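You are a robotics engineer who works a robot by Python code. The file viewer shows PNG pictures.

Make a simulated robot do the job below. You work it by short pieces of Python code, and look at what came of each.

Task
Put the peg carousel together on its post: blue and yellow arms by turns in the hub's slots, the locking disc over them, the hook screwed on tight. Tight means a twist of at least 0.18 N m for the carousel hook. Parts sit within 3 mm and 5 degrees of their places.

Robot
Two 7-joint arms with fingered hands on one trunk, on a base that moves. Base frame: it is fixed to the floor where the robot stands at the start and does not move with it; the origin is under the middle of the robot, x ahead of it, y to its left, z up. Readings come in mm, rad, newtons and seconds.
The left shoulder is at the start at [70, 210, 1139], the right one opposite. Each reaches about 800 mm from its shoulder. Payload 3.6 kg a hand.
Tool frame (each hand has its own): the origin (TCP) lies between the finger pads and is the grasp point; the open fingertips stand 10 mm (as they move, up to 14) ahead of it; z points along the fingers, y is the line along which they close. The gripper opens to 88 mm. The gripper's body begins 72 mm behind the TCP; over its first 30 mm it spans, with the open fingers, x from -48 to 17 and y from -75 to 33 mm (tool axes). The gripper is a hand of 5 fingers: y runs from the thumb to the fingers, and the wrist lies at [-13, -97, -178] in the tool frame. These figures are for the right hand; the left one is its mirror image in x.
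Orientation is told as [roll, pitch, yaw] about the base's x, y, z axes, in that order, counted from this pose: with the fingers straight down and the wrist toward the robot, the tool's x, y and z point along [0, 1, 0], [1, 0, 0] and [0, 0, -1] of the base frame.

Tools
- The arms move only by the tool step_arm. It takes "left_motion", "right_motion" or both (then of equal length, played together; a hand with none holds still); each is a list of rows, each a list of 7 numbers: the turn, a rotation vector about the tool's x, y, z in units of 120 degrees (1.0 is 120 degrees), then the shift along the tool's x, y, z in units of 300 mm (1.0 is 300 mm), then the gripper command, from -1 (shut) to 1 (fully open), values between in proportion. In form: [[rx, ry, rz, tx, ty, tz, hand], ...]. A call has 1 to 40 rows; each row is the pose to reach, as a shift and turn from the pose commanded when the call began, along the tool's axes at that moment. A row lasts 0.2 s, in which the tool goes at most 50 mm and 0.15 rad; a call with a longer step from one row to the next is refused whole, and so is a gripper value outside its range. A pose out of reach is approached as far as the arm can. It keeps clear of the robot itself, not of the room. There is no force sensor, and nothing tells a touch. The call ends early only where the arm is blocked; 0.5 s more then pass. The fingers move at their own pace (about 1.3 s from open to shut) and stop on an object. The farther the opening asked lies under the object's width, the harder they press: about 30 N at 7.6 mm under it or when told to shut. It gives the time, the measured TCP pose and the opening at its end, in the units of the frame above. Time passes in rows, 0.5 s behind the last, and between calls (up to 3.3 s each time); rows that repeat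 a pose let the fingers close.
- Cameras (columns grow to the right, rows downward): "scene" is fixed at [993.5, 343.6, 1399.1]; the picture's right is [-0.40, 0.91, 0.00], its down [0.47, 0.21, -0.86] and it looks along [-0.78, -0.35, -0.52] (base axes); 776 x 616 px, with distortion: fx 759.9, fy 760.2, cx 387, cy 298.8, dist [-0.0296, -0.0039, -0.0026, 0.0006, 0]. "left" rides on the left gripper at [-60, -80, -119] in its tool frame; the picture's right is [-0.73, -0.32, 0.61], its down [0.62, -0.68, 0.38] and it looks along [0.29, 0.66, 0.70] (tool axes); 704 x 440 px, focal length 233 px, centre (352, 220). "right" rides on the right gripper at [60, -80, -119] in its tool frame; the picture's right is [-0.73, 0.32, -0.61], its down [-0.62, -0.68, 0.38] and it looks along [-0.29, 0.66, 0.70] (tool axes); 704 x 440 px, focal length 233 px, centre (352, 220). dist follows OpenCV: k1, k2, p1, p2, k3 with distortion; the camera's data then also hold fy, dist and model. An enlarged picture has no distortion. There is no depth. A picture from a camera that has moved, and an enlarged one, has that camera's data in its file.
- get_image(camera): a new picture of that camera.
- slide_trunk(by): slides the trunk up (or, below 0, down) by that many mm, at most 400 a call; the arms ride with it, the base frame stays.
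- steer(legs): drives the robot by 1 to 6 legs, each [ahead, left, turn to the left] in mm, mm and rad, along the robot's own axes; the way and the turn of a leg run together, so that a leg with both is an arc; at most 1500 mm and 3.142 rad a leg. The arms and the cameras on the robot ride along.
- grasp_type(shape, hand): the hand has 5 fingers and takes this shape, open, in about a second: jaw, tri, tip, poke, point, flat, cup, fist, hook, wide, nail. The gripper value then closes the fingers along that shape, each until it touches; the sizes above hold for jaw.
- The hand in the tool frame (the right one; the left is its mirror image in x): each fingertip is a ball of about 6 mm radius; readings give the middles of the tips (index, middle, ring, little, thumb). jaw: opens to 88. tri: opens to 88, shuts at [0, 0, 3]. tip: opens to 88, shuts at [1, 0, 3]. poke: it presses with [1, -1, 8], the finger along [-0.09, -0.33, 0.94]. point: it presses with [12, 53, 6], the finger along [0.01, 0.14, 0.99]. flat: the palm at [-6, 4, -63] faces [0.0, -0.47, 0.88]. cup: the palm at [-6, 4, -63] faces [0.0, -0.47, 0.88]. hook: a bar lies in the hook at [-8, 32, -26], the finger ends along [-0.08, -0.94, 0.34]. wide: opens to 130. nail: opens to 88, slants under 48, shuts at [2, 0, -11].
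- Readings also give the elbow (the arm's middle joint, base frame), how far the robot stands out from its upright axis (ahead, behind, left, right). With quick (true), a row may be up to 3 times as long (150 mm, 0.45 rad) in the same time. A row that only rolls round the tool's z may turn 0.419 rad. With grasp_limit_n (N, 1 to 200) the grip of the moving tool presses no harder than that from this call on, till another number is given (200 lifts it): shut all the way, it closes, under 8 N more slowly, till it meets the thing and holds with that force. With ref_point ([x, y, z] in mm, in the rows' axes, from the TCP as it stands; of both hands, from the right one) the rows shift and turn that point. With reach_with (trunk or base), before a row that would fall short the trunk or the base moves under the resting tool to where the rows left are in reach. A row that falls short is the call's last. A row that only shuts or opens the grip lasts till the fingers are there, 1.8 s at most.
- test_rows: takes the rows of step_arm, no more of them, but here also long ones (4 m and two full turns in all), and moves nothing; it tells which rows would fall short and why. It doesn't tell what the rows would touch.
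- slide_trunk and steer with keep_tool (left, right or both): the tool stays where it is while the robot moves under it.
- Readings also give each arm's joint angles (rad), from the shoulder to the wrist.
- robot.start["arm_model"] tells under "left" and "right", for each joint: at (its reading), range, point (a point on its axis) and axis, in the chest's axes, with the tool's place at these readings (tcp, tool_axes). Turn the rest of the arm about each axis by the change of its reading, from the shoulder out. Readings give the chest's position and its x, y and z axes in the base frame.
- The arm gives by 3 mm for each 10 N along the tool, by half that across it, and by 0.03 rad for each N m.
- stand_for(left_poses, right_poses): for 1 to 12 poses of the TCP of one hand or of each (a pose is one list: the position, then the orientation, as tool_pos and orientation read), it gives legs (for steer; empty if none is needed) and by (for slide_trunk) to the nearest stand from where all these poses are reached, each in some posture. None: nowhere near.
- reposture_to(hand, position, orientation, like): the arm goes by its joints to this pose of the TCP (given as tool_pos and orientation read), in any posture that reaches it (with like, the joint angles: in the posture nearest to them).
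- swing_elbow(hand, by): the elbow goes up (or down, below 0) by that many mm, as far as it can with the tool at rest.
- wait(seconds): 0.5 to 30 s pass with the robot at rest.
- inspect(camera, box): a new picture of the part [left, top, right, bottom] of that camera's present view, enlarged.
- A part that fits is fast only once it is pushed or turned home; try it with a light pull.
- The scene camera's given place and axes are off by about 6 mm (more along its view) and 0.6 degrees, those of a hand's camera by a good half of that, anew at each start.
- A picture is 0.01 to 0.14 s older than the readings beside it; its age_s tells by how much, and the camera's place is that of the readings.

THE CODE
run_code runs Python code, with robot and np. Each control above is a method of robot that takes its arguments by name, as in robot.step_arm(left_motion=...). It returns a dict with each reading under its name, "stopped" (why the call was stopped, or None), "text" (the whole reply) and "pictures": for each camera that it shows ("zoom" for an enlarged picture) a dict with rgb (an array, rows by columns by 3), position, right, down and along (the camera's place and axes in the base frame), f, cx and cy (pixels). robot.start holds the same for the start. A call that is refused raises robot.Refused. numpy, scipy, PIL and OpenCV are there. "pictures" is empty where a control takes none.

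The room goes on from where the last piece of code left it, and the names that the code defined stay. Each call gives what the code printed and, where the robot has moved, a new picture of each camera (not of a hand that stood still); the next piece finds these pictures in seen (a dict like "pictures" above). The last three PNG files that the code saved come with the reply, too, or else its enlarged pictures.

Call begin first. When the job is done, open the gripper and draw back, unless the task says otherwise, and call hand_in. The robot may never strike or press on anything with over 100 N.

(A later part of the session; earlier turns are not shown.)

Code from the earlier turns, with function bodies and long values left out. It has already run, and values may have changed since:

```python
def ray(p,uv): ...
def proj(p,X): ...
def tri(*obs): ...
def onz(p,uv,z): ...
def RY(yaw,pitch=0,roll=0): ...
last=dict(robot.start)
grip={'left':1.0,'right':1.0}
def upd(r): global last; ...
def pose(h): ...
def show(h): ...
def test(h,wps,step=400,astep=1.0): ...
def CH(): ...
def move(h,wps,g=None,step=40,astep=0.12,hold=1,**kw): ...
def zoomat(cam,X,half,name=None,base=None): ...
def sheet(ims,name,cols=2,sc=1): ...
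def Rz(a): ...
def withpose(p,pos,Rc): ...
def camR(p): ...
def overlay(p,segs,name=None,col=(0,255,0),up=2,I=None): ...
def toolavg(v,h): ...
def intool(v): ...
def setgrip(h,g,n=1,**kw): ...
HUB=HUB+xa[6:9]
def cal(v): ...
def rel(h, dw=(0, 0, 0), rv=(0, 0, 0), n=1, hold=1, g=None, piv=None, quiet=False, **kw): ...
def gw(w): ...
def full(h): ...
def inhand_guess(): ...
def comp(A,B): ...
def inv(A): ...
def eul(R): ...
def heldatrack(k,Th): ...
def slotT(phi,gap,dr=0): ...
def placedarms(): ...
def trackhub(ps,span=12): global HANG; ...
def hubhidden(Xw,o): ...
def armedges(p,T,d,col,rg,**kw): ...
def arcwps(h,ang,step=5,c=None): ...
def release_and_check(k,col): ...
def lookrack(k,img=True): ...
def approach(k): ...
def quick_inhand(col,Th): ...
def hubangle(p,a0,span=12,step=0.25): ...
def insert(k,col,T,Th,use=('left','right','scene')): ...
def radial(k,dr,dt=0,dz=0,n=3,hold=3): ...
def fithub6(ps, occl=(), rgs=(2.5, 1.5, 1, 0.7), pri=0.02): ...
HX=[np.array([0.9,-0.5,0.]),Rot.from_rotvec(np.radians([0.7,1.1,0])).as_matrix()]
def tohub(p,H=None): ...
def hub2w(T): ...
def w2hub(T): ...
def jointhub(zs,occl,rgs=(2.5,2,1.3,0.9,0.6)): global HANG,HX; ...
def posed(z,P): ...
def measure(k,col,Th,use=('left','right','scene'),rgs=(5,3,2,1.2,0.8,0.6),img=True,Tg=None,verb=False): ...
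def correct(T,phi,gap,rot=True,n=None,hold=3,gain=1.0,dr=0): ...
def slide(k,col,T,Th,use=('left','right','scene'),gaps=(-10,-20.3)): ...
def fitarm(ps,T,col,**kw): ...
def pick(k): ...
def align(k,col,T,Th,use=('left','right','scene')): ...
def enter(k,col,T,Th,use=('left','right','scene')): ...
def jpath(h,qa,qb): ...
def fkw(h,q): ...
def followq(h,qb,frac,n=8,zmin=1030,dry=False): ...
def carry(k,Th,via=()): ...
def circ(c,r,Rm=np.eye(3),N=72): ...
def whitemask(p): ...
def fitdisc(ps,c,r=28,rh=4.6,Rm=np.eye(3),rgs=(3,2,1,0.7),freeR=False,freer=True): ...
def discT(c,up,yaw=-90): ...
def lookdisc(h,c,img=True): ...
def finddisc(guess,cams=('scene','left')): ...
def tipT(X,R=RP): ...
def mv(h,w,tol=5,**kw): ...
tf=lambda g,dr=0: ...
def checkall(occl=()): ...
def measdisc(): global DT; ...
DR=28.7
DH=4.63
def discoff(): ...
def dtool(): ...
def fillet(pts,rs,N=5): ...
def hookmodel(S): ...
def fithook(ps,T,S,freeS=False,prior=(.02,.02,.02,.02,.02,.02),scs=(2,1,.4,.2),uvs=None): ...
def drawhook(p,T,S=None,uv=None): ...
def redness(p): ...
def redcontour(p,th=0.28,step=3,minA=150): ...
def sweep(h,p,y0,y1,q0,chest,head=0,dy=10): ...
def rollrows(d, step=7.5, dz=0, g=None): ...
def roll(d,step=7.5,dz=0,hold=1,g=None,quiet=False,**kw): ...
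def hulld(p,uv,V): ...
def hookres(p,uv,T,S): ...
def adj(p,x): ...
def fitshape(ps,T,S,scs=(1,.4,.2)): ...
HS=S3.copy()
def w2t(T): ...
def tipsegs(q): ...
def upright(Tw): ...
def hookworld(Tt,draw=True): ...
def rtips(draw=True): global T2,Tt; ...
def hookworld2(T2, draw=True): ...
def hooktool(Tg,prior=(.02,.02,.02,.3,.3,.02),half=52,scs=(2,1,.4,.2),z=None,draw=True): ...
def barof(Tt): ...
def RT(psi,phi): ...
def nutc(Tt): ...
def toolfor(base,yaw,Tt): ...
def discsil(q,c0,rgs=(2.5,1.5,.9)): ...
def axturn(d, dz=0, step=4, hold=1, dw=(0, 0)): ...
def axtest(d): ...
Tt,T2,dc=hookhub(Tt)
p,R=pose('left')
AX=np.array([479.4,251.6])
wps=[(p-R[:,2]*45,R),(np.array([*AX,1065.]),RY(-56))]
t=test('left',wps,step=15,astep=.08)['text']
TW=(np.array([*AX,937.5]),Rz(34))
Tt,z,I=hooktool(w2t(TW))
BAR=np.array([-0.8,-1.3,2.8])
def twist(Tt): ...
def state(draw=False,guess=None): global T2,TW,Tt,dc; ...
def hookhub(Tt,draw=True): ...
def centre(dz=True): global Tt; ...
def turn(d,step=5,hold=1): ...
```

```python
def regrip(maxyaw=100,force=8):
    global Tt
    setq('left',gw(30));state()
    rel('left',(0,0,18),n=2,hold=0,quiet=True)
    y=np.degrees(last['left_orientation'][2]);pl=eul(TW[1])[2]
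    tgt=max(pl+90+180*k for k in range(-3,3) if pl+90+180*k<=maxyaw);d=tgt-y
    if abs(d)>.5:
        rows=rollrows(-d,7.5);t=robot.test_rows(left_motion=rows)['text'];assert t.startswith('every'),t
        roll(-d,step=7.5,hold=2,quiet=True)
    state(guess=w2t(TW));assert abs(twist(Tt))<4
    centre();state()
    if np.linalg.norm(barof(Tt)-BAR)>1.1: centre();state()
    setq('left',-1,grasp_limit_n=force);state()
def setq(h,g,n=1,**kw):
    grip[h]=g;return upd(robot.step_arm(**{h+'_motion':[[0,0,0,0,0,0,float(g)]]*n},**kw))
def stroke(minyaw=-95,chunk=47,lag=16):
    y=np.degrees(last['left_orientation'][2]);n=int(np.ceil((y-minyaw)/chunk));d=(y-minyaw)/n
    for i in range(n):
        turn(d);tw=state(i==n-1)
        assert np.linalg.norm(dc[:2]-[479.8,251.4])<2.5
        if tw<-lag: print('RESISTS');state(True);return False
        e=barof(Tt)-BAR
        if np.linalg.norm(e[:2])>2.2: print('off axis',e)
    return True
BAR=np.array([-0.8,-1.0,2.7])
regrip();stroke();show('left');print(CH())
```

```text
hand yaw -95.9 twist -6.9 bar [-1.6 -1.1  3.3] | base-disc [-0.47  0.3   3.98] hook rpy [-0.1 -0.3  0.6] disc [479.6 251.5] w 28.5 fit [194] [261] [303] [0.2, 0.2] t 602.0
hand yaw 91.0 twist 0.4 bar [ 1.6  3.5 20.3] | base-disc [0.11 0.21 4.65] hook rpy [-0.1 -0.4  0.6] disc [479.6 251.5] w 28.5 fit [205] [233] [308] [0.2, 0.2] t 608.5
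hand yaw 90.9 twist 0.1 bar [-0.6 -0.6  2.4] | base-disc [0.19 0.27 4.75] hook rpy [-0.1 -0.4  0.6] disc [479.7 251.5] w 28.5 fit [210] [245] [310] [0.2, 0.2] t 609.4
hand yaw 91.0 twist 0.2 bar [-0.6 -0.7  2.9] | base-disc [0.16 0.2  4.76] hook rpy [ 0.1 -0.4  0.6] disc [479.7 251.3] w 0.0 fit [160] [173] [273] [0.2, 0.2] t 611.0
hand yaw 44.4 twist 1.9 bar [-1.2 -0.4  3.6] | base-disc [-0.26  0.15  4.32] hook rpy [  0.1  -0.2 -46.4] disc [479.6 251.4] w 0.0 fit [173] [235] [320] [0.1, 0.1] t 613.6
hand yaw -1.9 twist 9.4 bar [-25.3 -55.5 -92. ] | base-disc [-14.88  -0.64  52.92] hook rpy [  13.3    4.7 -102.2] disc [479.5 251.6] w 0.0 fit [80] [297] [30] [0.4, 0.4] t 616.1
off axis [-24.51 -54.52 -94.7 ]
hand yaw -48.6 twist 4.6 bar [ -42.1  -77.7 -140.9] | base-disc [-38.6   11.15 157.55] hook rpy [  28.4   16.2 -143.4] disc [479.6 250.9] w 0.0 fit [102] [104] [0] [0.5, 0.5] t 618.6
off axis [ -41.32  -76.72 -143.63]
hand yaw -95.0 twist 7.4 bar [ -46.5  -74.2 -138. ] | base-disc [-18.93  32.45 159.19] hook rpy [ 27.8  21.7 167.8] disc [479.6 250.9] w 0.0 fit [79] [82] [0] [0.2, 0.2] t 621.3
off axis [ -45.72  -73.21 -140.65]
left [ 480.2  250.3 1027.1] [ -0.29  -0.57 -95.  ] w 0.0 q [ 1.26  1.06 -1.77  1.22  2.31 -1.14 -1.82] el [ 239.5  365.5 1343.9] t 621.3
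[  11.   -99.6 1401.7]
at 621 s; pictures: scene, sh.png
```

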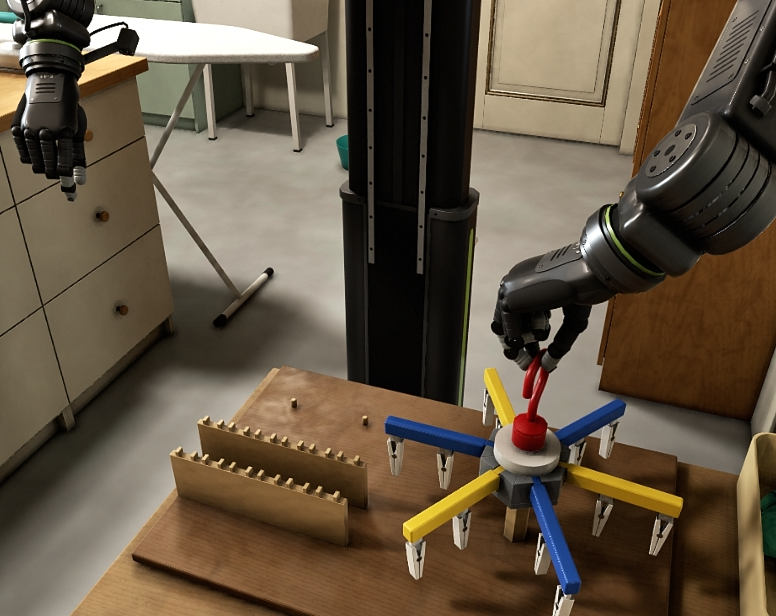

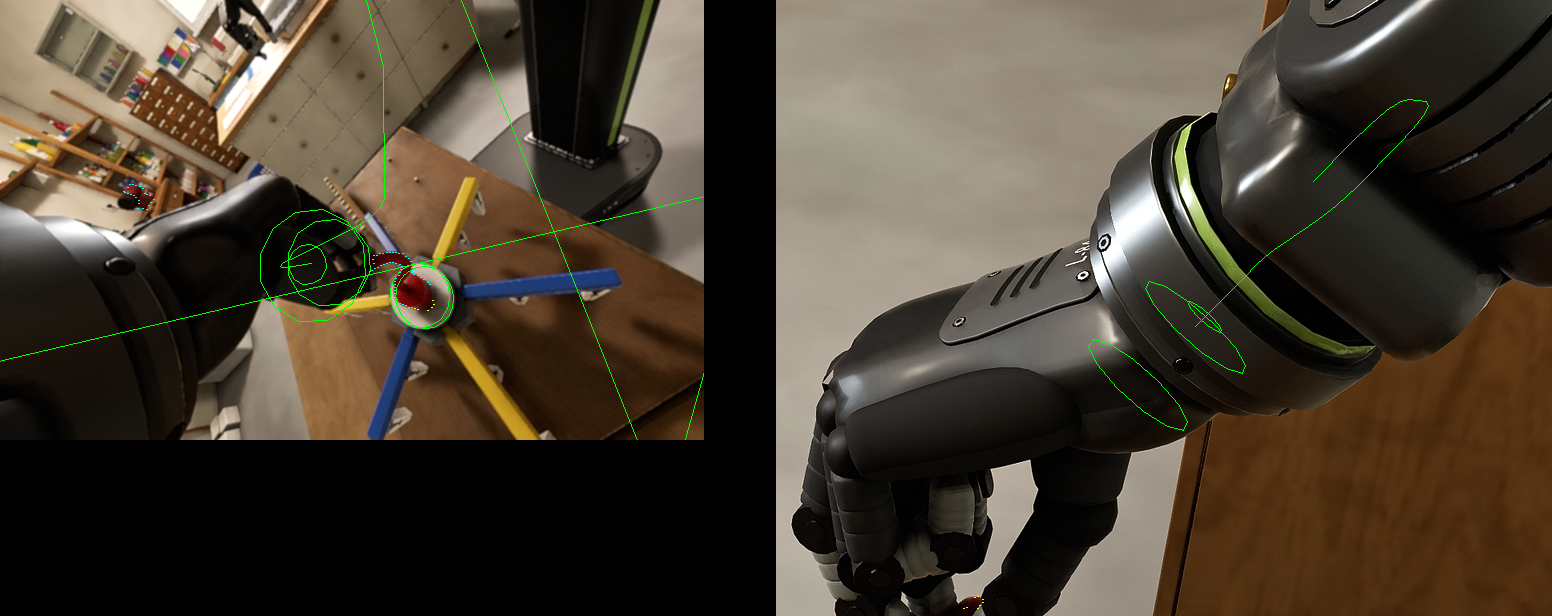

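```python
def nearuv(q,T,r=7):
    uv=redcontour(q);return uv[np.abs(hookres(q,uv,T,HS))<r] if len(uv) else uv
def hookhub(Tt,draw=True):
    p,R=pose('left');Tw=comp((p,R),Tt)
    zl=zoomat('left',Tw[0]+Tw[1]@[0,0,40],62);zs_=zoomat('scene',HUB+[0,0,46],70)
    ql=intool(zl);Tt,_,info=fithook([ql],Tt,HS,prior=(.3,.3,.3,.5,.5,.03),scs=(2,1),uvs=[nearuv(ql,Tt,8)])
    Tt,_,info=fithook([ql],Tt,HS,prior=(.05,.05,.05,.1,.1,.02),scs=(.6,.25),uvs=[nearuv(ql,Tt,2)])
    Tw=comp(toolavg(zl,'left'),Tt);q=cal(zs_);ql=cal(zl)
    Ts,_,i2=fithook([q],Tw,HS,prior=(.15,.15,.15,.5,.5,.2),scs=(2,1,.4,.2),uvs=[nearuv(q,Tw,6)])
    c,r,rh,Rm,n,med=fitdisc([q],HUB+HX[0]+[0,0,12.2],DR,DH,rgs=(3,2,1.3,.9,.7),freeR=False,freer=False)
    dc=onz(q,proj(q,c)[0],HUB[2]+12.3)
    o,d=ray(q,proj(q,Ts[0]+Ts[1]@[0,0,10])[0]);t=((dc-o)[:2]@d[:2])/(d[:2]@d[:2]);hs=(o+d*t)[2]-10-dc[2]
    cl,nl,medl=discsil(ql,dc);ql2=withpose(ql,ql['position']+dc-cl,camR(ql))
    X,e=tri((q,proj(q,Ts[0]+Ts[1]@[0,0,10])[0]),(ql2,proj(ql,Tw[0]+Tw[1]@[0,0,10])[0]));X=X-Tw[1]@[0,0,10]
    print('hand %.1f twist %.1f bar'%(np.degrees(last['left_orientation'][2]),twist(Tt)),barof(Tt).round(1),'| gap %.2f'%hs,(X-dc).round(2),'hook rpy',eul(Ts[1]).round(1),'disc',dc[:2].round(1),'w',last['left_gripper_width'],'fit',info['inl'],info['n'],i2['inl'],'t',last['clock'])
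    if draw: sheet([overlay(ql,np.r_[circ(cl,DR),circ(cl-[0,0,12],DR)],up=1,I=drawhook(ql,Tw)),overlay(q,circ(dc,DR),up=1,I=drawhook(q,Ts))],'sh.png')
    assert np.linalg.norm((X-dc)[:2])<2.5 and info['inl'][0]>90,'fit doubtful'
    return Tt,(X,Tw[1]),dc
TW=(np.array([479.5,251.6,937.]),Rz(177))
state(True,guess=w2t(TW))
```

```text
hand -95.0 twist 1.2 bar [-1.2 -0.4  3.3] | gap 3.77 [-0.52  0.26  3.24] hook rpy [  0.2   0.2 173.7] disc [479.4 251.7] w 0.0 fit [149] [170] [325] t 621.3
at 621 s; pictures: sh.png
```

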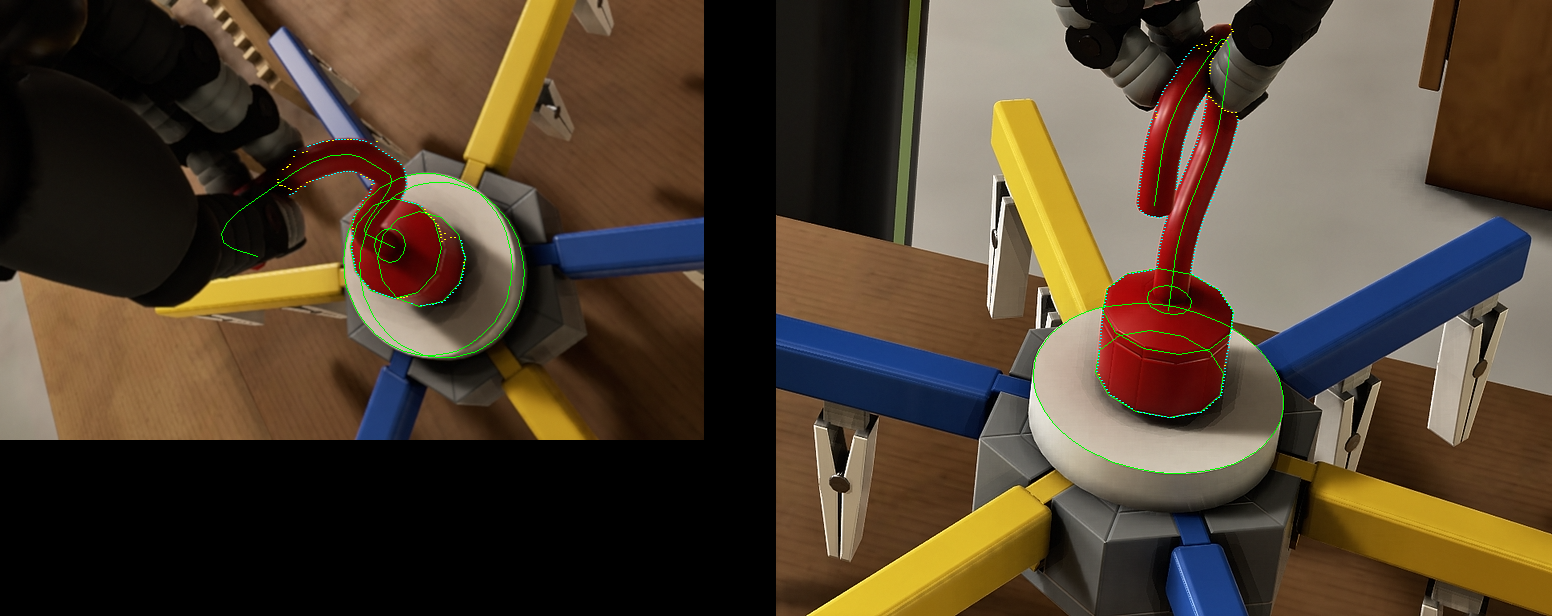

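```python
for k in range(2):
    regrip()
    if not stroke(): break
print(CH())
```

```text
hand -95.0 twist 1.6 bar [-0.8  0.5  2.7] | gap 3.84 [-0.58  0.22  3.33] hook rpy [  0.   -0.  173.8] disc [479.6 251.5] w 29.0 fit [201] [233] [356] t 622.8
hand 83.4 twist -0.6 bar [ 0.9  1.5 21.8] | gap 3.83 [0.06 0.16 4.03] hook rpy [  0.    0.  173.7] disc [479.6 251.5] w 29.7 fit [210] [234] [358] t 629.4
hand 83.4 twist -1.3 bar [ 0.3 -1.   2.4] | gap 3.82 [-0.01  0.1   3.89] hook rpy [  0.    0.  173.8] disc [479.6 251.5] w 29.7 fit [205] [248] [360] t 630.4
hand 83.4 twist -1.2 bar [-1.2 -0.7  2.3] | gap 3.79 [-0.03  0.11  3.88] hook rpy [  0.    0.1 173.8] disc [479.6 251.5] w 29.7 fit [208] [250] [359] t 631.0
hand 83.4 twist -1.2 bar [-0.9 -2.4  2.1] | gap 3.87 [-0.07  0.1   3.84] hook rpy [ -0.5   0.2 174.2] disc [479.4 251. ] w 0.0 fit [193] [214] [308] t 632.6
hand 38.8 twist 0.7 bar [-1.4 -2.4  1.5] | gap 3.70 [-0.44  0.3   3.45] hook rpy [ -1.    0.6 127.5] disc [478.7 251.3] w 0.0 fit [209] [240] [322] t 635.2
hand -5.8 twist -1.6 bar [-2.2 -1.4  1.7] | gap 3.42 [-0.4   0.26  3.1 ] hook rpy [-1.1  0.1 85.4] disc [478.1 251.7] w 0.6 fit [206] [237] [363] t 637.6
hand -50.6 twist 0.7 bar [-1.4 -1.7  1.3] | gap 2.93 [-0.42  0.13  2.45] hook rpy [-1.4 -0.4 39.3] disc [477.8 252.5] w 1.3 fit [185] [210] [266] t 639.8
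hand -95.1 twist 1.2 bar [-1.5 -1.7  1.4] | gap 2.74 [-0.45  0.07  2.13] hook rpy [-1.  -1.  -5.9] disc [478.2 252.8] w 1.3 fit [181] [227] [276] t 642.1
hand -95.1 twist -0.1 bar [0.8 1.8 2.7] | gap 3.15 [-0.42  0.24  2.76] hook rpy [-0.1 -0.3 -5.9] disc [479.5 251.7] w 29.7 fit [209] [260] [312] t 643.7
hand 84.9 twist 1.2 bar [-0.2  1.2 20.8] | gap 3.16 [0.06 0.14 3.31] hook rpy [-0.1 -0.3 -5.9] disc [479.5 251.7] w 29.7 fit [196] [215] [322] t 650.4
hand 84.9 twist 0.7 bar [-0.9 -1.1  1. ] | gap 3.14 [0.06 0.19 3.32] hook rpy [-0.1 -0.3 -5.9] disc [479.5 251.7] w 29.7 fit [200] [229] [315] t 651.2
hand 84.8 twist 0.7 bar [-0.7 -1.1  2.6] | gap 3.15 [0.15 0.25 3.46] hook rpy [-0.1 -0.3 -5.9] disc [479.5 251.7] w 29.7 fit [201] [228] [320] t 652.4
hand 84.8 twist 2.1 bar [-0.3 -0.9  3.5] | gap 3.18 [0.1  0.2  3.43] hook rpy [-0.1 -0.4 -6.7] disc [479.5 251.5] w 2.5 fit [154] [168] [273] t 654.4
hand 40.0 twist -5.1 bar [-1.  -0.6  4. ] | gap 3.07 [-0.21  0.12  3.07] hook rpy [  0.   -0.4 -44.1] disc [479.4 251.6] w 3.2 fit [194] [218] [313] t 656.7
hand -4.9 twist -2.9 bar [-0.9 -0.2  4.1] | gap 2.72 [-0.19  0.25  2.71] hook rpy [  0.6  -0.6 -91.6] disc [479.1 252. ] w 2.6 fit [190] [210] [353] t 659.1
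hand -49.8 twist -3.1 bar [-0.3 -0.4  4.2] | gap 2.48 [-0.29  0.16  2.26] hook rpy [   0.9   -0.3 -136.5] disc [479.  252.3] w 2.5 fit [160] [175] [334] t 661.3
hand -94.8 twist -3.9 bar [-0.  -0.5  4.6] | gap 2.36 [-0.32  0.13  2.04] hook rpy [  0.7  -0.1 178.3] disc [479.5 252.3] w 2.5 fit [148] [195] [249] t 663.7
[  11.5  -99.6 1394.3]
at 664 s; pictures: scene, sh.png
```

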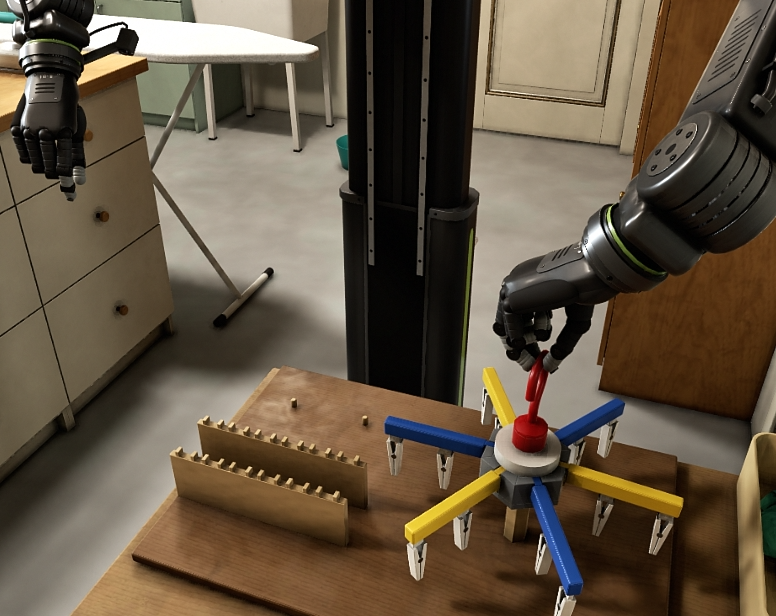

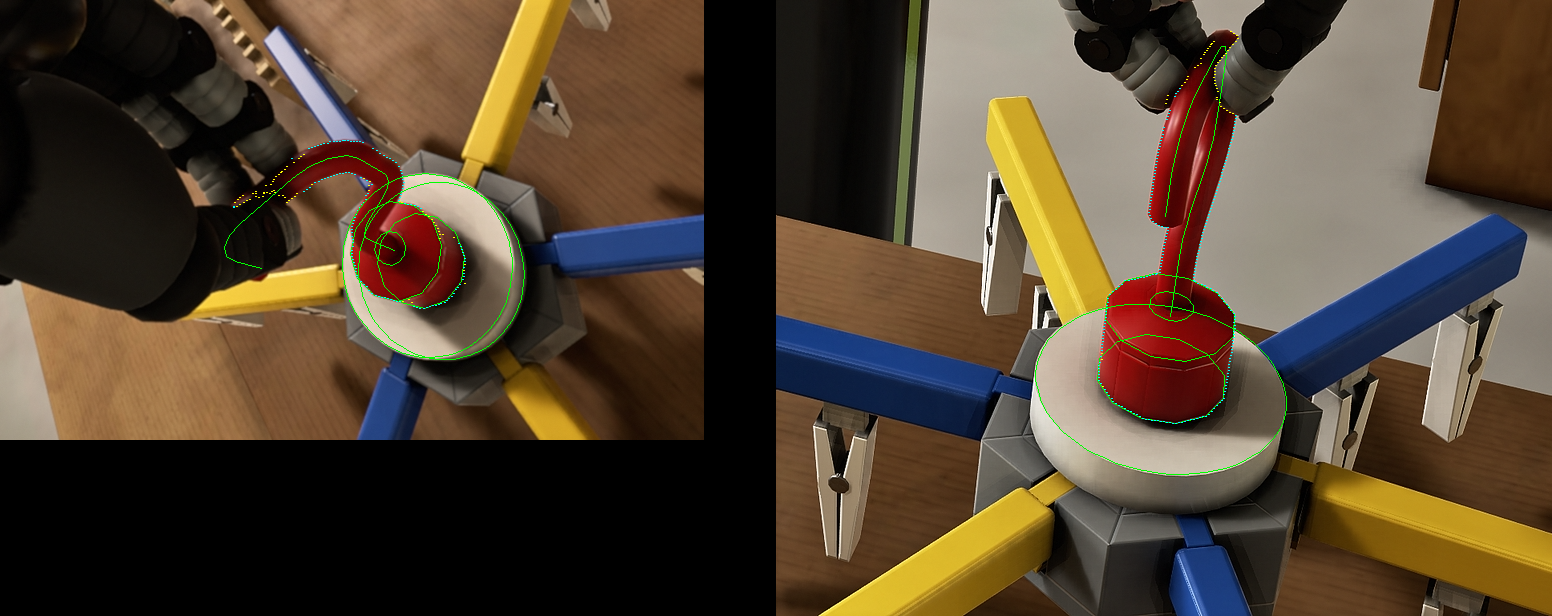

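```python
for k in range(2):
    regrip()
    if not stroke(): break
print(CH())
```

```text
hand -94.8 twist -2.5 bar [-0.1  1.3  2.8] | gap 2.60 [-0.54  0.17  2.13] hook rpy [  0.   0. 178.] disc [479.6 251.6] w 29.7 fit [200] [236] [292] t 665.2
hand 87.6 twist -0.9 bar [ 1.2  1.3 22. ] | gap 2.59 [0.07 0.13 2.78] hook rpy [  0.    0.  177.9] disc [479.6 251.6] w 29.9 fit [210] [235] [298] t 671.7
hand 87.5 twist -1.6 bar [-0.9 -1.   2.5] | gap 2.56 [0.12 0.16 2.8 ] hook rpy [  0.    0.1 178. ] disc [479.6 251.6] w 29.9 fit [213] [245] [294] t 672.8
hand 87.6 twist 2.6 bar [-0.8 -2.4  2.1] | gap 2.62 [0.07 0.2  2.8 ] hook rpy [ -0.4   0.1 174.4] disc [479.5 251.2] w 0.2 fit [188] [215] [308] t 674.8
hand 42.2 twist -1.0 bar [-1.9 -2.3  1.9] | gap 2.51 [-0.4   0.17  2.19] hook rpy [ -0.8   0.6 133.1] disc [478.8 251.2] w 0.2 fit [212] [240] [332] t 677.3
hand -3.6 twist -1.1 bar [-1.8 -1.3  1.7] | gap 2.16 [-0.34  0.28  1.97] hook rpy [-0.9  0.5 87.5] disc [478.4 252. ] w 0.5 fit [205] [234] [352] t 679.7
hand -49.1 twist 0.3 bar [-1.1 -1.2  1.8] | gap 1.77 [-0.32  0.1   1.45] hook rpy [-1.1  0.1 41.3] disc [478.5 252.7] w 0.3 fit [203] [222] [272] t 682.1
hand -94.8 twist 1.0 bar [-0.7 -1.8  1.6] | gap 1.57 [-0.4   0.05  1.11] hook rpy [-1.1 -0.3 -4.9] disc [479.  252.9] w 0.0 fit [174] [206] [270] t 684.4
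hand -94.8 twist -0.1 bar [0.1 1.2 1.7] | gap 1.93 [-0.41  0.17  1.57] hook rpy [-0.1 -0.3 -5.5] disc [479.6 251.7] w 30.7 fit [209] [262] [313] t 686.0
hand 85.5 twist 1.5 bar [ 0.8  0.5 20.7] | gap 1.93 [0.09 0.18 2.15] hook rpy [-0.1 -0.3 -5.5] disc [479.6 251.7] w 30.8 fit [197] [211] [319] t 692.5
hand 85.4 twist 0.9 bar [-0.7 -1.2  2.5] | gap 1.93 [0.14 0.21 2.2 ] hook rpy [-0.1 -0.3 -5.5] disc [479.6 251.7] w 30.8 fit [204] [223] [317] t 693.3
hand 85.4 twist 0.8 bar [-0.7 -1.8  3.1] | gap 1.94 [0.05 0.18 2.1 ] hook rpy [-0.  -0.3 -5.3] disc [479.5 251.5] w 5.5 fit [161] [186] [272] t 695.1
hand 40.3 twist -0.9 bar [-1.4 -0.6  2.7] | gap 1.84 [-0.31  0.08  1.71] hook rpy [  0.2  -0.5 -48.3] disc [479.1 251.5] w 3.8 fit [169] [194] [311] t 697.8
hand -4.5 twist -2.3 bar [-1.1 -0.9  3. ] | gap 1.48 [-0.2   0.15  1.38] hook rpy [  1.   -0.5 -91.9] disc [478.5 252. ] w 2.7 fit [185] [203] [347] t 700.3
hand -49.7 twist 1.1 bar [-0.6 -1.   3.2] | gap 1.19 [-0.32  0.05  0.87] hook rpy [   1.    -0.1 -140.7] disc [478.7 252.3] w 2.7 fit [171] [180] [313] t 702.7
hand -94.9 twist 1.4 bar [-0.5 -0.5  3.6] | gap 1.02 [-0.42  0.03  0.55] hook rpy [  0.9   0.3 175.2] disc [478.9 252.7] w 3.5 fit [143] [183] [283] t 705.0
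[  10.4  -99.9 1398. ]
at 705 s; pictures: scene, sh.png
```

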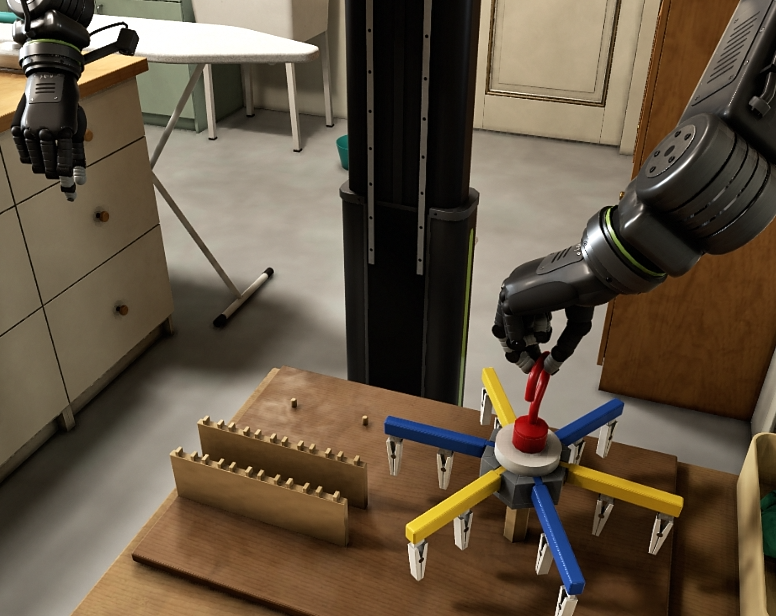

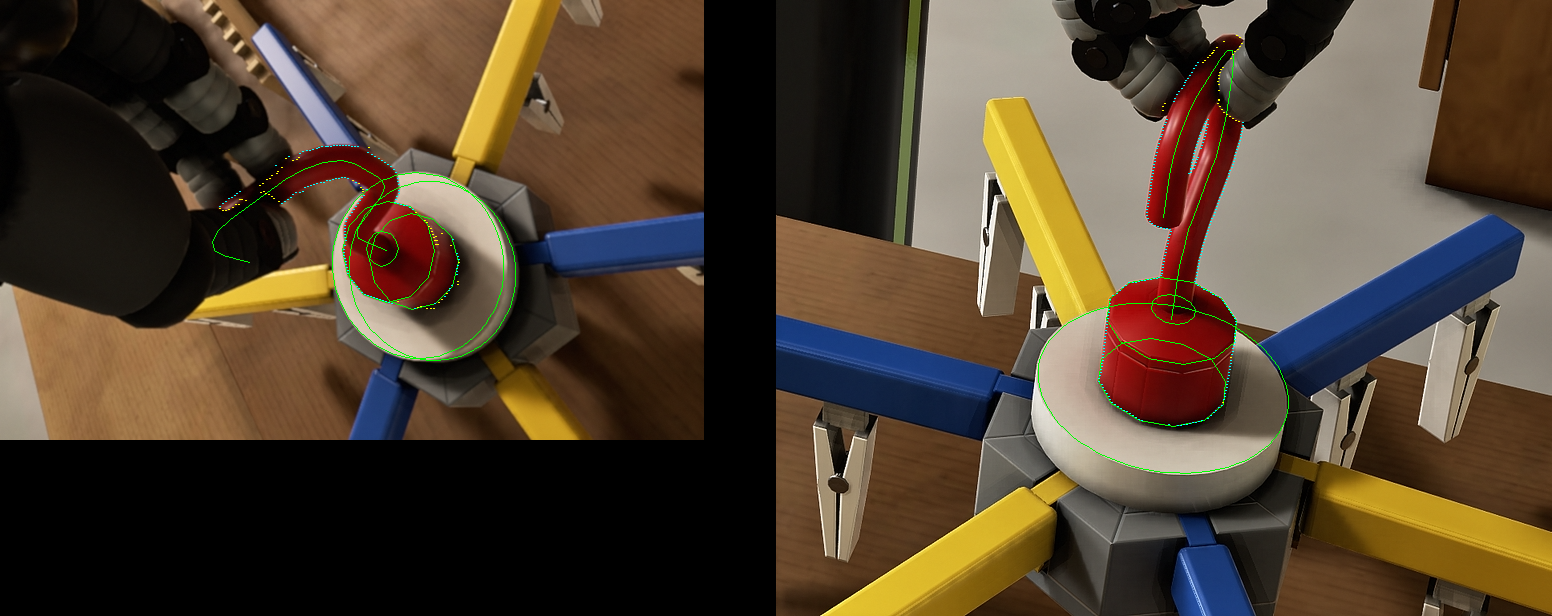

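```python
BAR=np.array([-0.8,-1.4,2.6])
for k in range(2):
    regrip()
    if not stroke(chunk=18.5,lag=10): break
print(CH())
```

```text
hand -95.0 twist 0.6 bar [-0.2  1.1  1.8] | gap 1.34 [-0.56  0.2   0.85] hook rpy [  0.    0.1 174.6] disc [479.5 251.7] w 29.8 fit [183] [226] [338] t 706.8
hand 84.1 twist -0.9 bar [ 0.1  2.2 20.7] | gap 1.34 [-0.01  0.06  1.45] hook rpy [  0.    0.1 174.5] disc [479.5 251.7] w 29.8 fit [215] [240] [342] t 713.1
hand 84.1 twist -1.0 bar [-0.9 -2.2  2.9] | gap 1.37 [ 0.03 -0.01  1.44] hook rpy [  0.    0.  174.6] disc [479.5 251.7] w 29.8 fit [199] [232] [339] t 714.7
hand 84.1 twist -3.2 bar [-0.5  1.3  1.2] | gap 0.81 [ 0.29 -0.06  1.48] hook rpy [  1.5   0.3 176.4] disc [478.7 253.4] w 0.9 fit [193] [220] [235] t 716.7
hand 66.6 twist -10.0 bar [-1.   0.9  0.9] | gap 0.80 [ 0.06 -0.03  1.32] hook rpy [  1.4   0.4 165.8] disc [478.9 253.3] w 0.6 fit [206] [260] [308] t 718.0
RESISTS
hand 66.6 twist -10.0 bar [-1.   0.9  0.8] | gap 0.78 [ 0.06 -0.04  1.31] hook rpy [  1.4   0.4 165.7] disc [478.9 253.3] w 0.6 fit [210] [259] [307] t 718.0
[  10.2  -99.4 1407. ]
at 718 s; pictures: scene, left, sh.png
```

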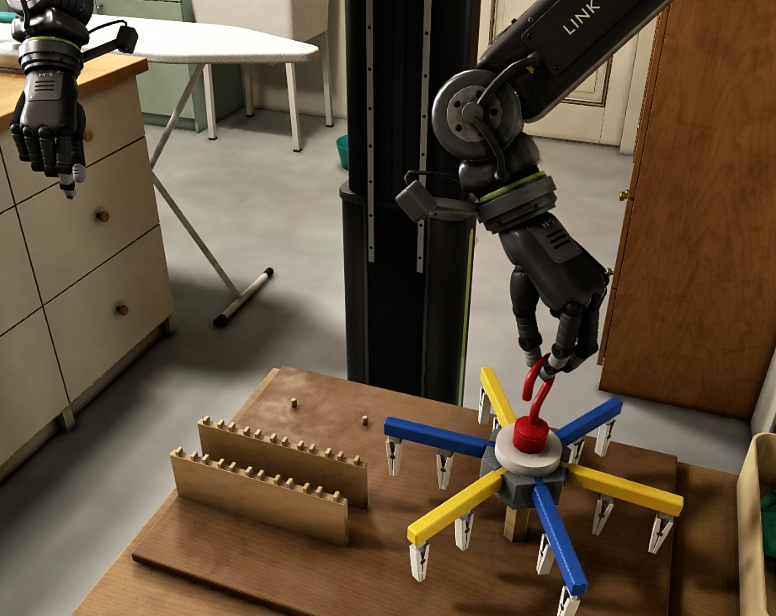

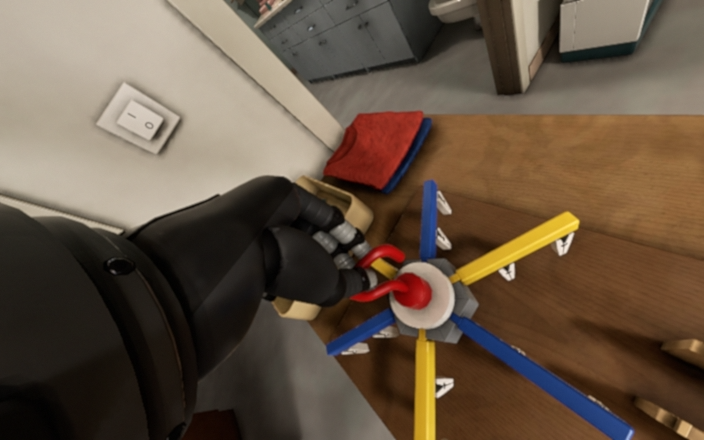

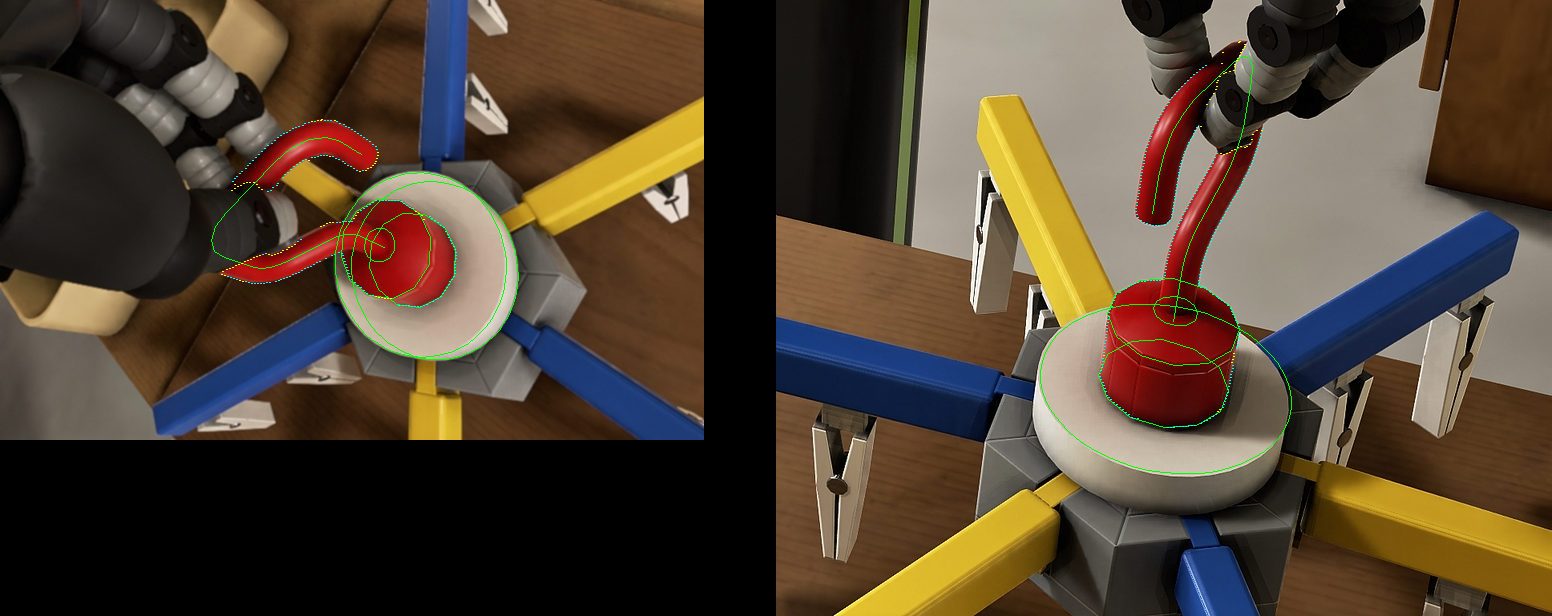

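```python
BAR=np.array([-0.8,-1.0,2.8])
regrip()
stroke(chunk=18.5,lag=14)
```

```text
hand 66.5 twist -9.1 bar [-2.  -1.9  2.5] | gap 1.30 [-0.17  0.03  1.33] hook rpy [  0.1   0.1 164.9] disc [479.7 251.8] w 26.9 fit [197] [229] [383] t 719.6
hand 75.7 twist -0.3 bar [-0.9 -2.4 20.6] | gap 1.32 [-0.1   0.    1.33] hook rpy [  0.1   0.1 164.8] disc [479.7 251.8] w 26.9 fit [207] [233] [387] t 721.3
hand 75.6 twist -0.6 bar [-1.2 -1.7  2. ] | gap 1.30 [-0.07  0.04  1.35] hook rpy [  0.1   0.1 164.9] disc [479.7 251.8] w 26.9 fit [212] [254] [380] t 722.2
hand 75.6 twist -0.6 bar [-0.9 -1.5  2. ] | gap 1.30 [-0.06  0.08  1.38] hook rpy [  0.1   0.1 164.9] disc [479.7 251.8] w 26.9 fit [213] [255] [382] t 722.9
hand 75.7 twist 2.0 bar [-0.4 -2.1  2.8] | gap 1.32 [-0.12  0.05  1.29] hook rpy [ -0.2   0.2 162.8] disc [479.4 251.3] w 0.0 fit [201] [229] [320] t 724.5
hand 58.7 twist 2.2 bar [-0.8 -1.   2.6] | gap 1.27 [-0.21  0.08  1.24] hook rpy [ -0.1   0.1 146.2] disc [479.6 251.5] w 0.0 fit [205] [245] [319] t 725.8
hand 41.4 twist -1.4 bar [-0.7 -1.   0.9] | gap 1.19 [-0.35  0.1   1.1 ] hook rpy [ -0.1   0.4 132.7] disc [479.4 251.7] w 0.0 fit [213] [243] [314] t 727.2
hand 24.6 twist -0.6 bar [-0.4 -0.2  1.4] | gap 1.00 [-0.37  0.06  0.89] hook rpy [ -0.2   0.7 114.7] disc [479.1 252.1] w 1.1 fit [211] [235] [334] t 728.7
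hand 7.6 twist 1.0 bar [-0.4 -0.4  0.9] | gap 0.89 [-0.32  0.2   0.86] hook rpy [-0.2  0.7 96. ] disc [479.1 252.4] w 0.6 fit [221] [242] [321] t 730.2
hand -9.5 twist 1.8 bar [-0.3 -0.4  0.6] | gap 0.80 [-0.26  0.14  0.72] hook rpy [-0.4  0.7 78.9] disc [479.1 252.4] w 0.6 fit [219] [236] [341] t 731.5
hand -26.9 twist 1.1 bar [-0.3 -0.4  0.4] | gap 0.78 [-0.22  0.18  0.73] hook rpy [-0.3  0.6 61.9] disc [479.4 252.3] w 0.2 fit [201] [212] [314] t 732.9
hand -43.9 twist 1.1 bar [-0.2 -0.3  0.3] | gap 0.65 [-0.23  0.17  0.57] hook rpy [-0.4  0.7 45.9] disc [479.5 252.6] w 0.1 fit [203] [217] [261] t 734.3
hand -60.8 twist 1.0 bar [-0.2 -0.2  0.3] | gap 0.55 [-0.22  0.06  0.38] hook rpy [-0.9  0.3 28.4] disc [479.3 252.6] w 0.1 fit [187] [224] [259] t 735.5
hand -78.1 twist 0.9 bar [-0.1  0.   0.3] | gap 0.52 [-0.23  0.06  0.31] hook rpy [-0.9  0.4 11. ] disc [479.5 252.4] w 0.1 fit [181] [218] [238] t 737.0
hand -95.2 twist 0.7 bar [-0.1  0.1  0.6] | gap 0.51 [-0.23  0.04  0.29] hook rpy [-0.8  0.1 -5.8] disc [479.8 252.4] w 0.1 fit [160] [217] [257] t 738.3
at 738 s; pictures: scene, left, sh.png
```

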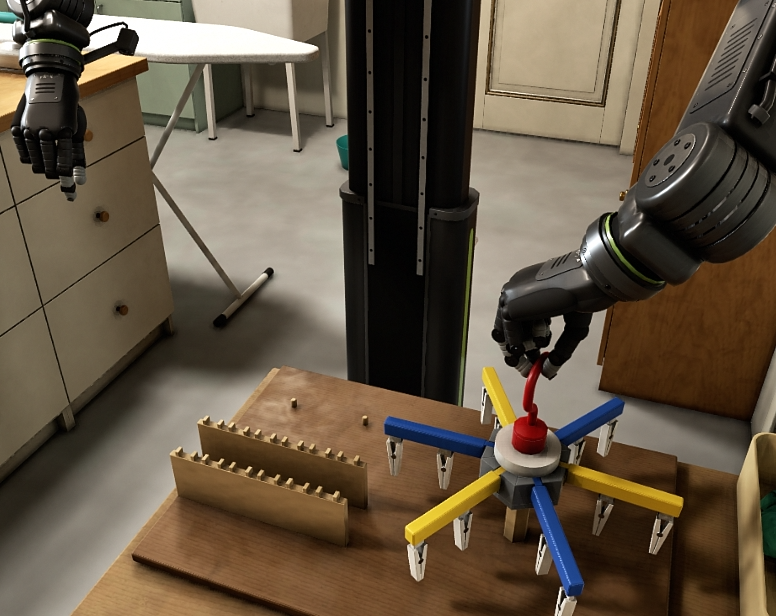

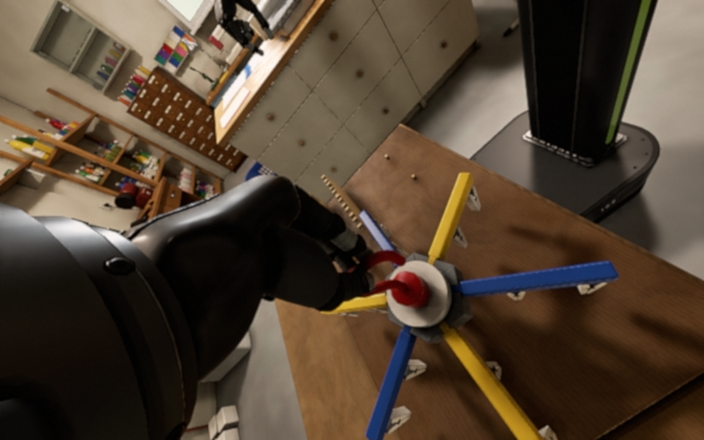

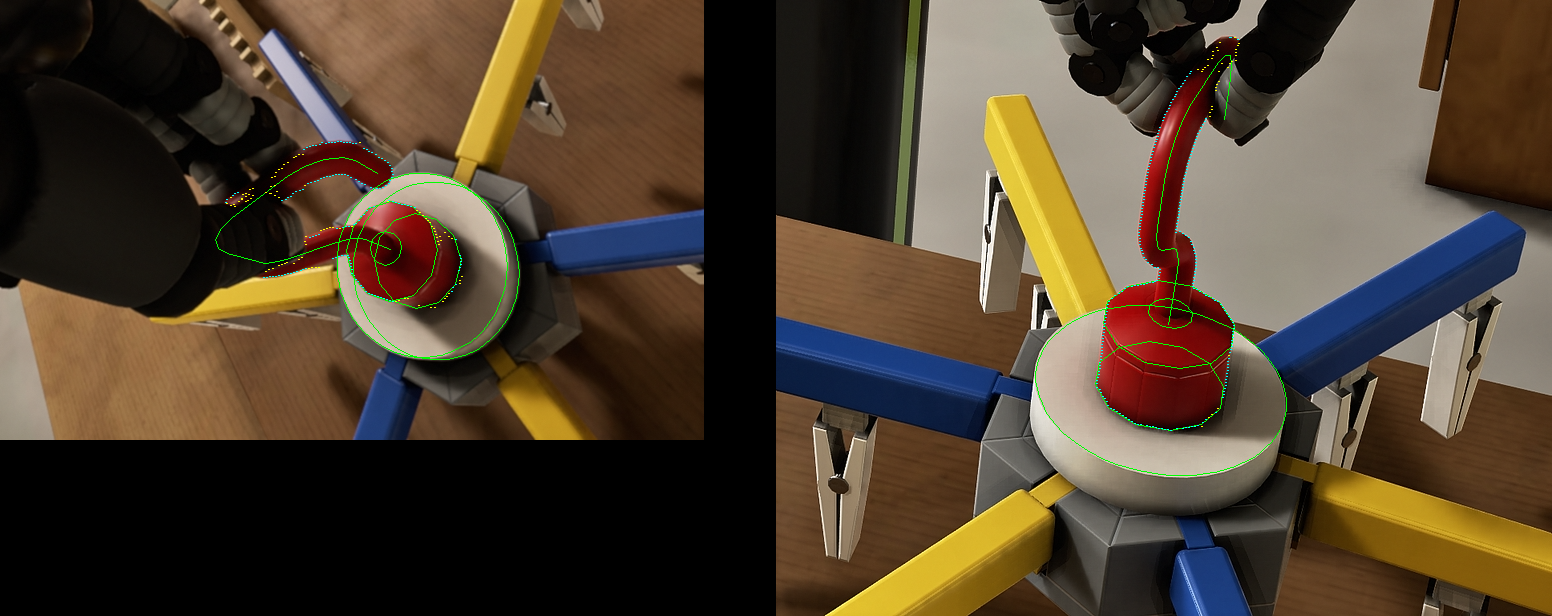

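```python
for k in range(2):
    regrip()
    if not stroke(chunk=18.5,lag=12): break
```

```text
hand -95.2 twist -0.3 bar [-0.5  1.2  2.4] | gap 0.72 [-0.45  0.18  0.29] hook rpy [-0.1 -0.3 -5.8] disc [479.7 251.7] w 28.0 fit [208] [250] [307] t 741.0
hand 84.9 twist 1.2 bar [ 1.8  1.9 20.8] | gap 0.75 [0.06 0.08 0.9 ] hook rpy [-0.1 -0.3 -5.9] disc [479.7 251.7] w 28.0 fit [198] [215] [311] t 747.5
hand 84.9 twist 0.8 bar [-1.7 -1.4  2.1] | gap 0.72 [0.1  0.17 0.94] hook rpy [-0.1 -0.3 -5.9] disc [479.7 251.7] w 28.0 fit [204] [226] [303] t 748.3
hand 84.8 twist 0.7 bar [-0.4 -1.   2.6] | gap 0.72 [0.16 0.14 1.  ] hook rpy [-0.1 -0.3 -5.8] disc [479.7 251.7] w 28.0 fit [200] [229] [304] t 749.0
hand 84.8 twist 1.3 bar [-0.4  0.4  2.3] | gap 0.55 [0.29 0.09 1.11] hook rpy [-0.7 -0.3 -5.8] disc [479.4 252.2] w 0.8 fit [160] [176] [262] t 750.6
hand 67.2 twist -1.8 bar [-0.9  0.1  2.7] | gap 0.70 [0.03 0.02 0.9 ] hook rpy [ -0.3  -0.2 -21.2] disc [479.7 251.7] w 1.6 fit [185] [213] [270] t 752.1
hand 49.5 twist -2.0 bar [-1.4  0.1  2.8] | gap 0.59 [-0.15  0.03  0.73] hook rpy [ -0.5  -0.3 -38.1] disc [479.7 252. ] w 1.4 fit [188] [215] [298] t 753.3
hand 31.2 twist -2.1 bar [-1.3  1.   4.1] | gap 0.54 [-0.37  0.06  0.52] hook rpy [ -0.3  -0.4 -56.3] disc [479.6 251.9] w 1.4 fit [172] [192] [310] t 754.6
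hand 13.1 twist -3.4 bar [-0.6  0.6  3.4] | gap 0.53 [-0.3   0.12  0.53] hook rpy [ -0.2  -0.4 -73.3] disc [479.7 251.8] w 0.7 fit [192] [218] [337] t 756.0
hand -4.8 twist -3.6 bar [-0.9  0.5  2.9] | gap 0.35 [-0.26  0.12  0.32] hook rpy [  0.2  -0.6 -90.7] disc [479.6 252. ] w 0.7 fit [189] [205] [346] t 757.3
hand -22.9 twist -1.8 bar [-0.5  0.4  3.1] | gap 0.27 [-0.25  0.09  0.21] hook rpy [   0.3   -0.6 -110.7] disc [479.7 252.2] w 0.0 fit [193] [208] [353] t 758.5
hand -40.6 twist -1.8 bar [-0.3  0.4  3. ] | gap 0.29 [-0.32  0.13  0.13] hook rpy [   0.2   -0.7 -128.3] disc [480. 252.] w 0.0 fit [177] [187] [338] t 759.8
hand -58.8 twist -2.5 bar [-0.4  0.5  3. ] | gap 0.23 [-0.44  0.15 -0.1 ] hook rpy [   0.3   -0.4 -145.8] disc [479.8 251.9] w 0.0 fit [162] [189] [316] t 761.0
hand -76.8 twist -2.7 bar [-0.3  0.7  3.2] | gap 0.16 [-0.42  0.13 -0.2 ] hook rpy [   0.4   -0.2 -163.3] disc [479.7 251.8] w 0.0 fit [163] [185] [252] t 762.2
hand -94.8 twist -3.4 bar [-0.2  0.9  3.7] | gap 0.15 [-0.37  0.1  -0.21] hook rpy [  0.1  -0.1 179.1] disc [479.8 251.7] w 0.0 fit [152] [182] [252] t 763.4
hand -94.9 twist -3.1 bar [-1.   0.9  1.9] | gap 0.19 [-0.45  0.04 -0.18] hook rpy [  0.1   0.1 178.5] disc [479.7 251.6] w 29.6 fit [204] [232] [281] t 765.0
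hand 88.4 twist -0.9 bar [ 1.7  1.9 21.7] | gap 0.18 [ 0.01 -0.03  0.25] hook rpy [  0.1   0.  178.5] disc [479.7 251.6] w 29.6 fit [208] [230] [293] t 771.5
hand 88.2 twist -1.3 bar [-0.8 -1.7  1.7] | gap 0.20 [ 0.04 -0.04  0.25] hook rpy [  0.1   0.1 178.5] disc [479.7 251.6] w 29.6 fit [204] [246] [288] t 772.3
hand 88.1 twist -1.4 bar [-0.4 -0.9  2.8] | gap 0.19 [ 0.03 -0.02  0.26] hook rpy [  0.1   0.1 178.5] disc [479.7 251.6] w 29.6 fit [207] [251] [284] t 773.0
hand 88.2 twist -1.1 bar [-0.6 -1.4  2.8] | gap 0.19 [ 0.04 -0.05  0.26] hook rpy [ -0.1   0.  178.7] disc [479.7 251.4] w 0.9 fit [190] [213] [248] t 775.0
hand 70.2 twist -4.3 bar [-1.  -1.5  3. ] | gap 0.21 [-0.17 -0.03  0.11] hook rpy [ -0.3   0.3 164.4] disc [479.4 251.2] w 1.3 fit [208] [230] [322] t 776.3
hand 52.0 twist -5.8 bar [-1.4 -1.5  2.5] | gap 0.17 [-0.32  0.03 -0.01] hook rpy [ -0.4   0.6 146.9] disc [479.1 251.5] w 2.3 fit [214] [248] [324] t 777.5
hand 33.5 twist -2.8 bar [-1.1 -1.   3.1] | gap 0.22 [-0.44  0.03 -0.05] hook rpy [ -0.6   0.3 125.5] disc [479.4 251.4] w 2.5 fit [217] [239] [322] t 779.0
hand 15.1 twist -2.8 bar [-1.2 -1.5  3.1] | gap 0.14 [-0.43  0.11 -0.12] hook rpy [ -1.    0.3 107.9] disc [479.  251.5] w 1.9 fit [218] [243] [334] t 780.3
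hand -3.1 twist -9.4 bar [-1.9 -1.8  2.5] | gap 0.09 [-0.4   0.11 -0.25] hook rpy [-1.   0.2 96.2] disc [478.6 251.6] w 1.6 fit [225] [249] [336] t 781.5
hand -21.2 twist -17.7 bar [-2.8 -1.6  2.3] | gap 0.04 [-0.37  0.15 -0.31] hook rpy [-1.   0.2 86.3] disc [478.7 251.8] w 1.6 fit [221] [240] [344] t 782.8
RESISTS
hand -21.2 twist -17.7 bar [-2.8 -1.6  2.3] | gap 0.03 [-0.34  0.13 -0.29] hook rpy [-1.   0.2 86.3] disc [478.7 251.8] w 1.6 fit [216] [238] [340] t 782.8
at 783 s; pictures: scene, left, sh.png
```

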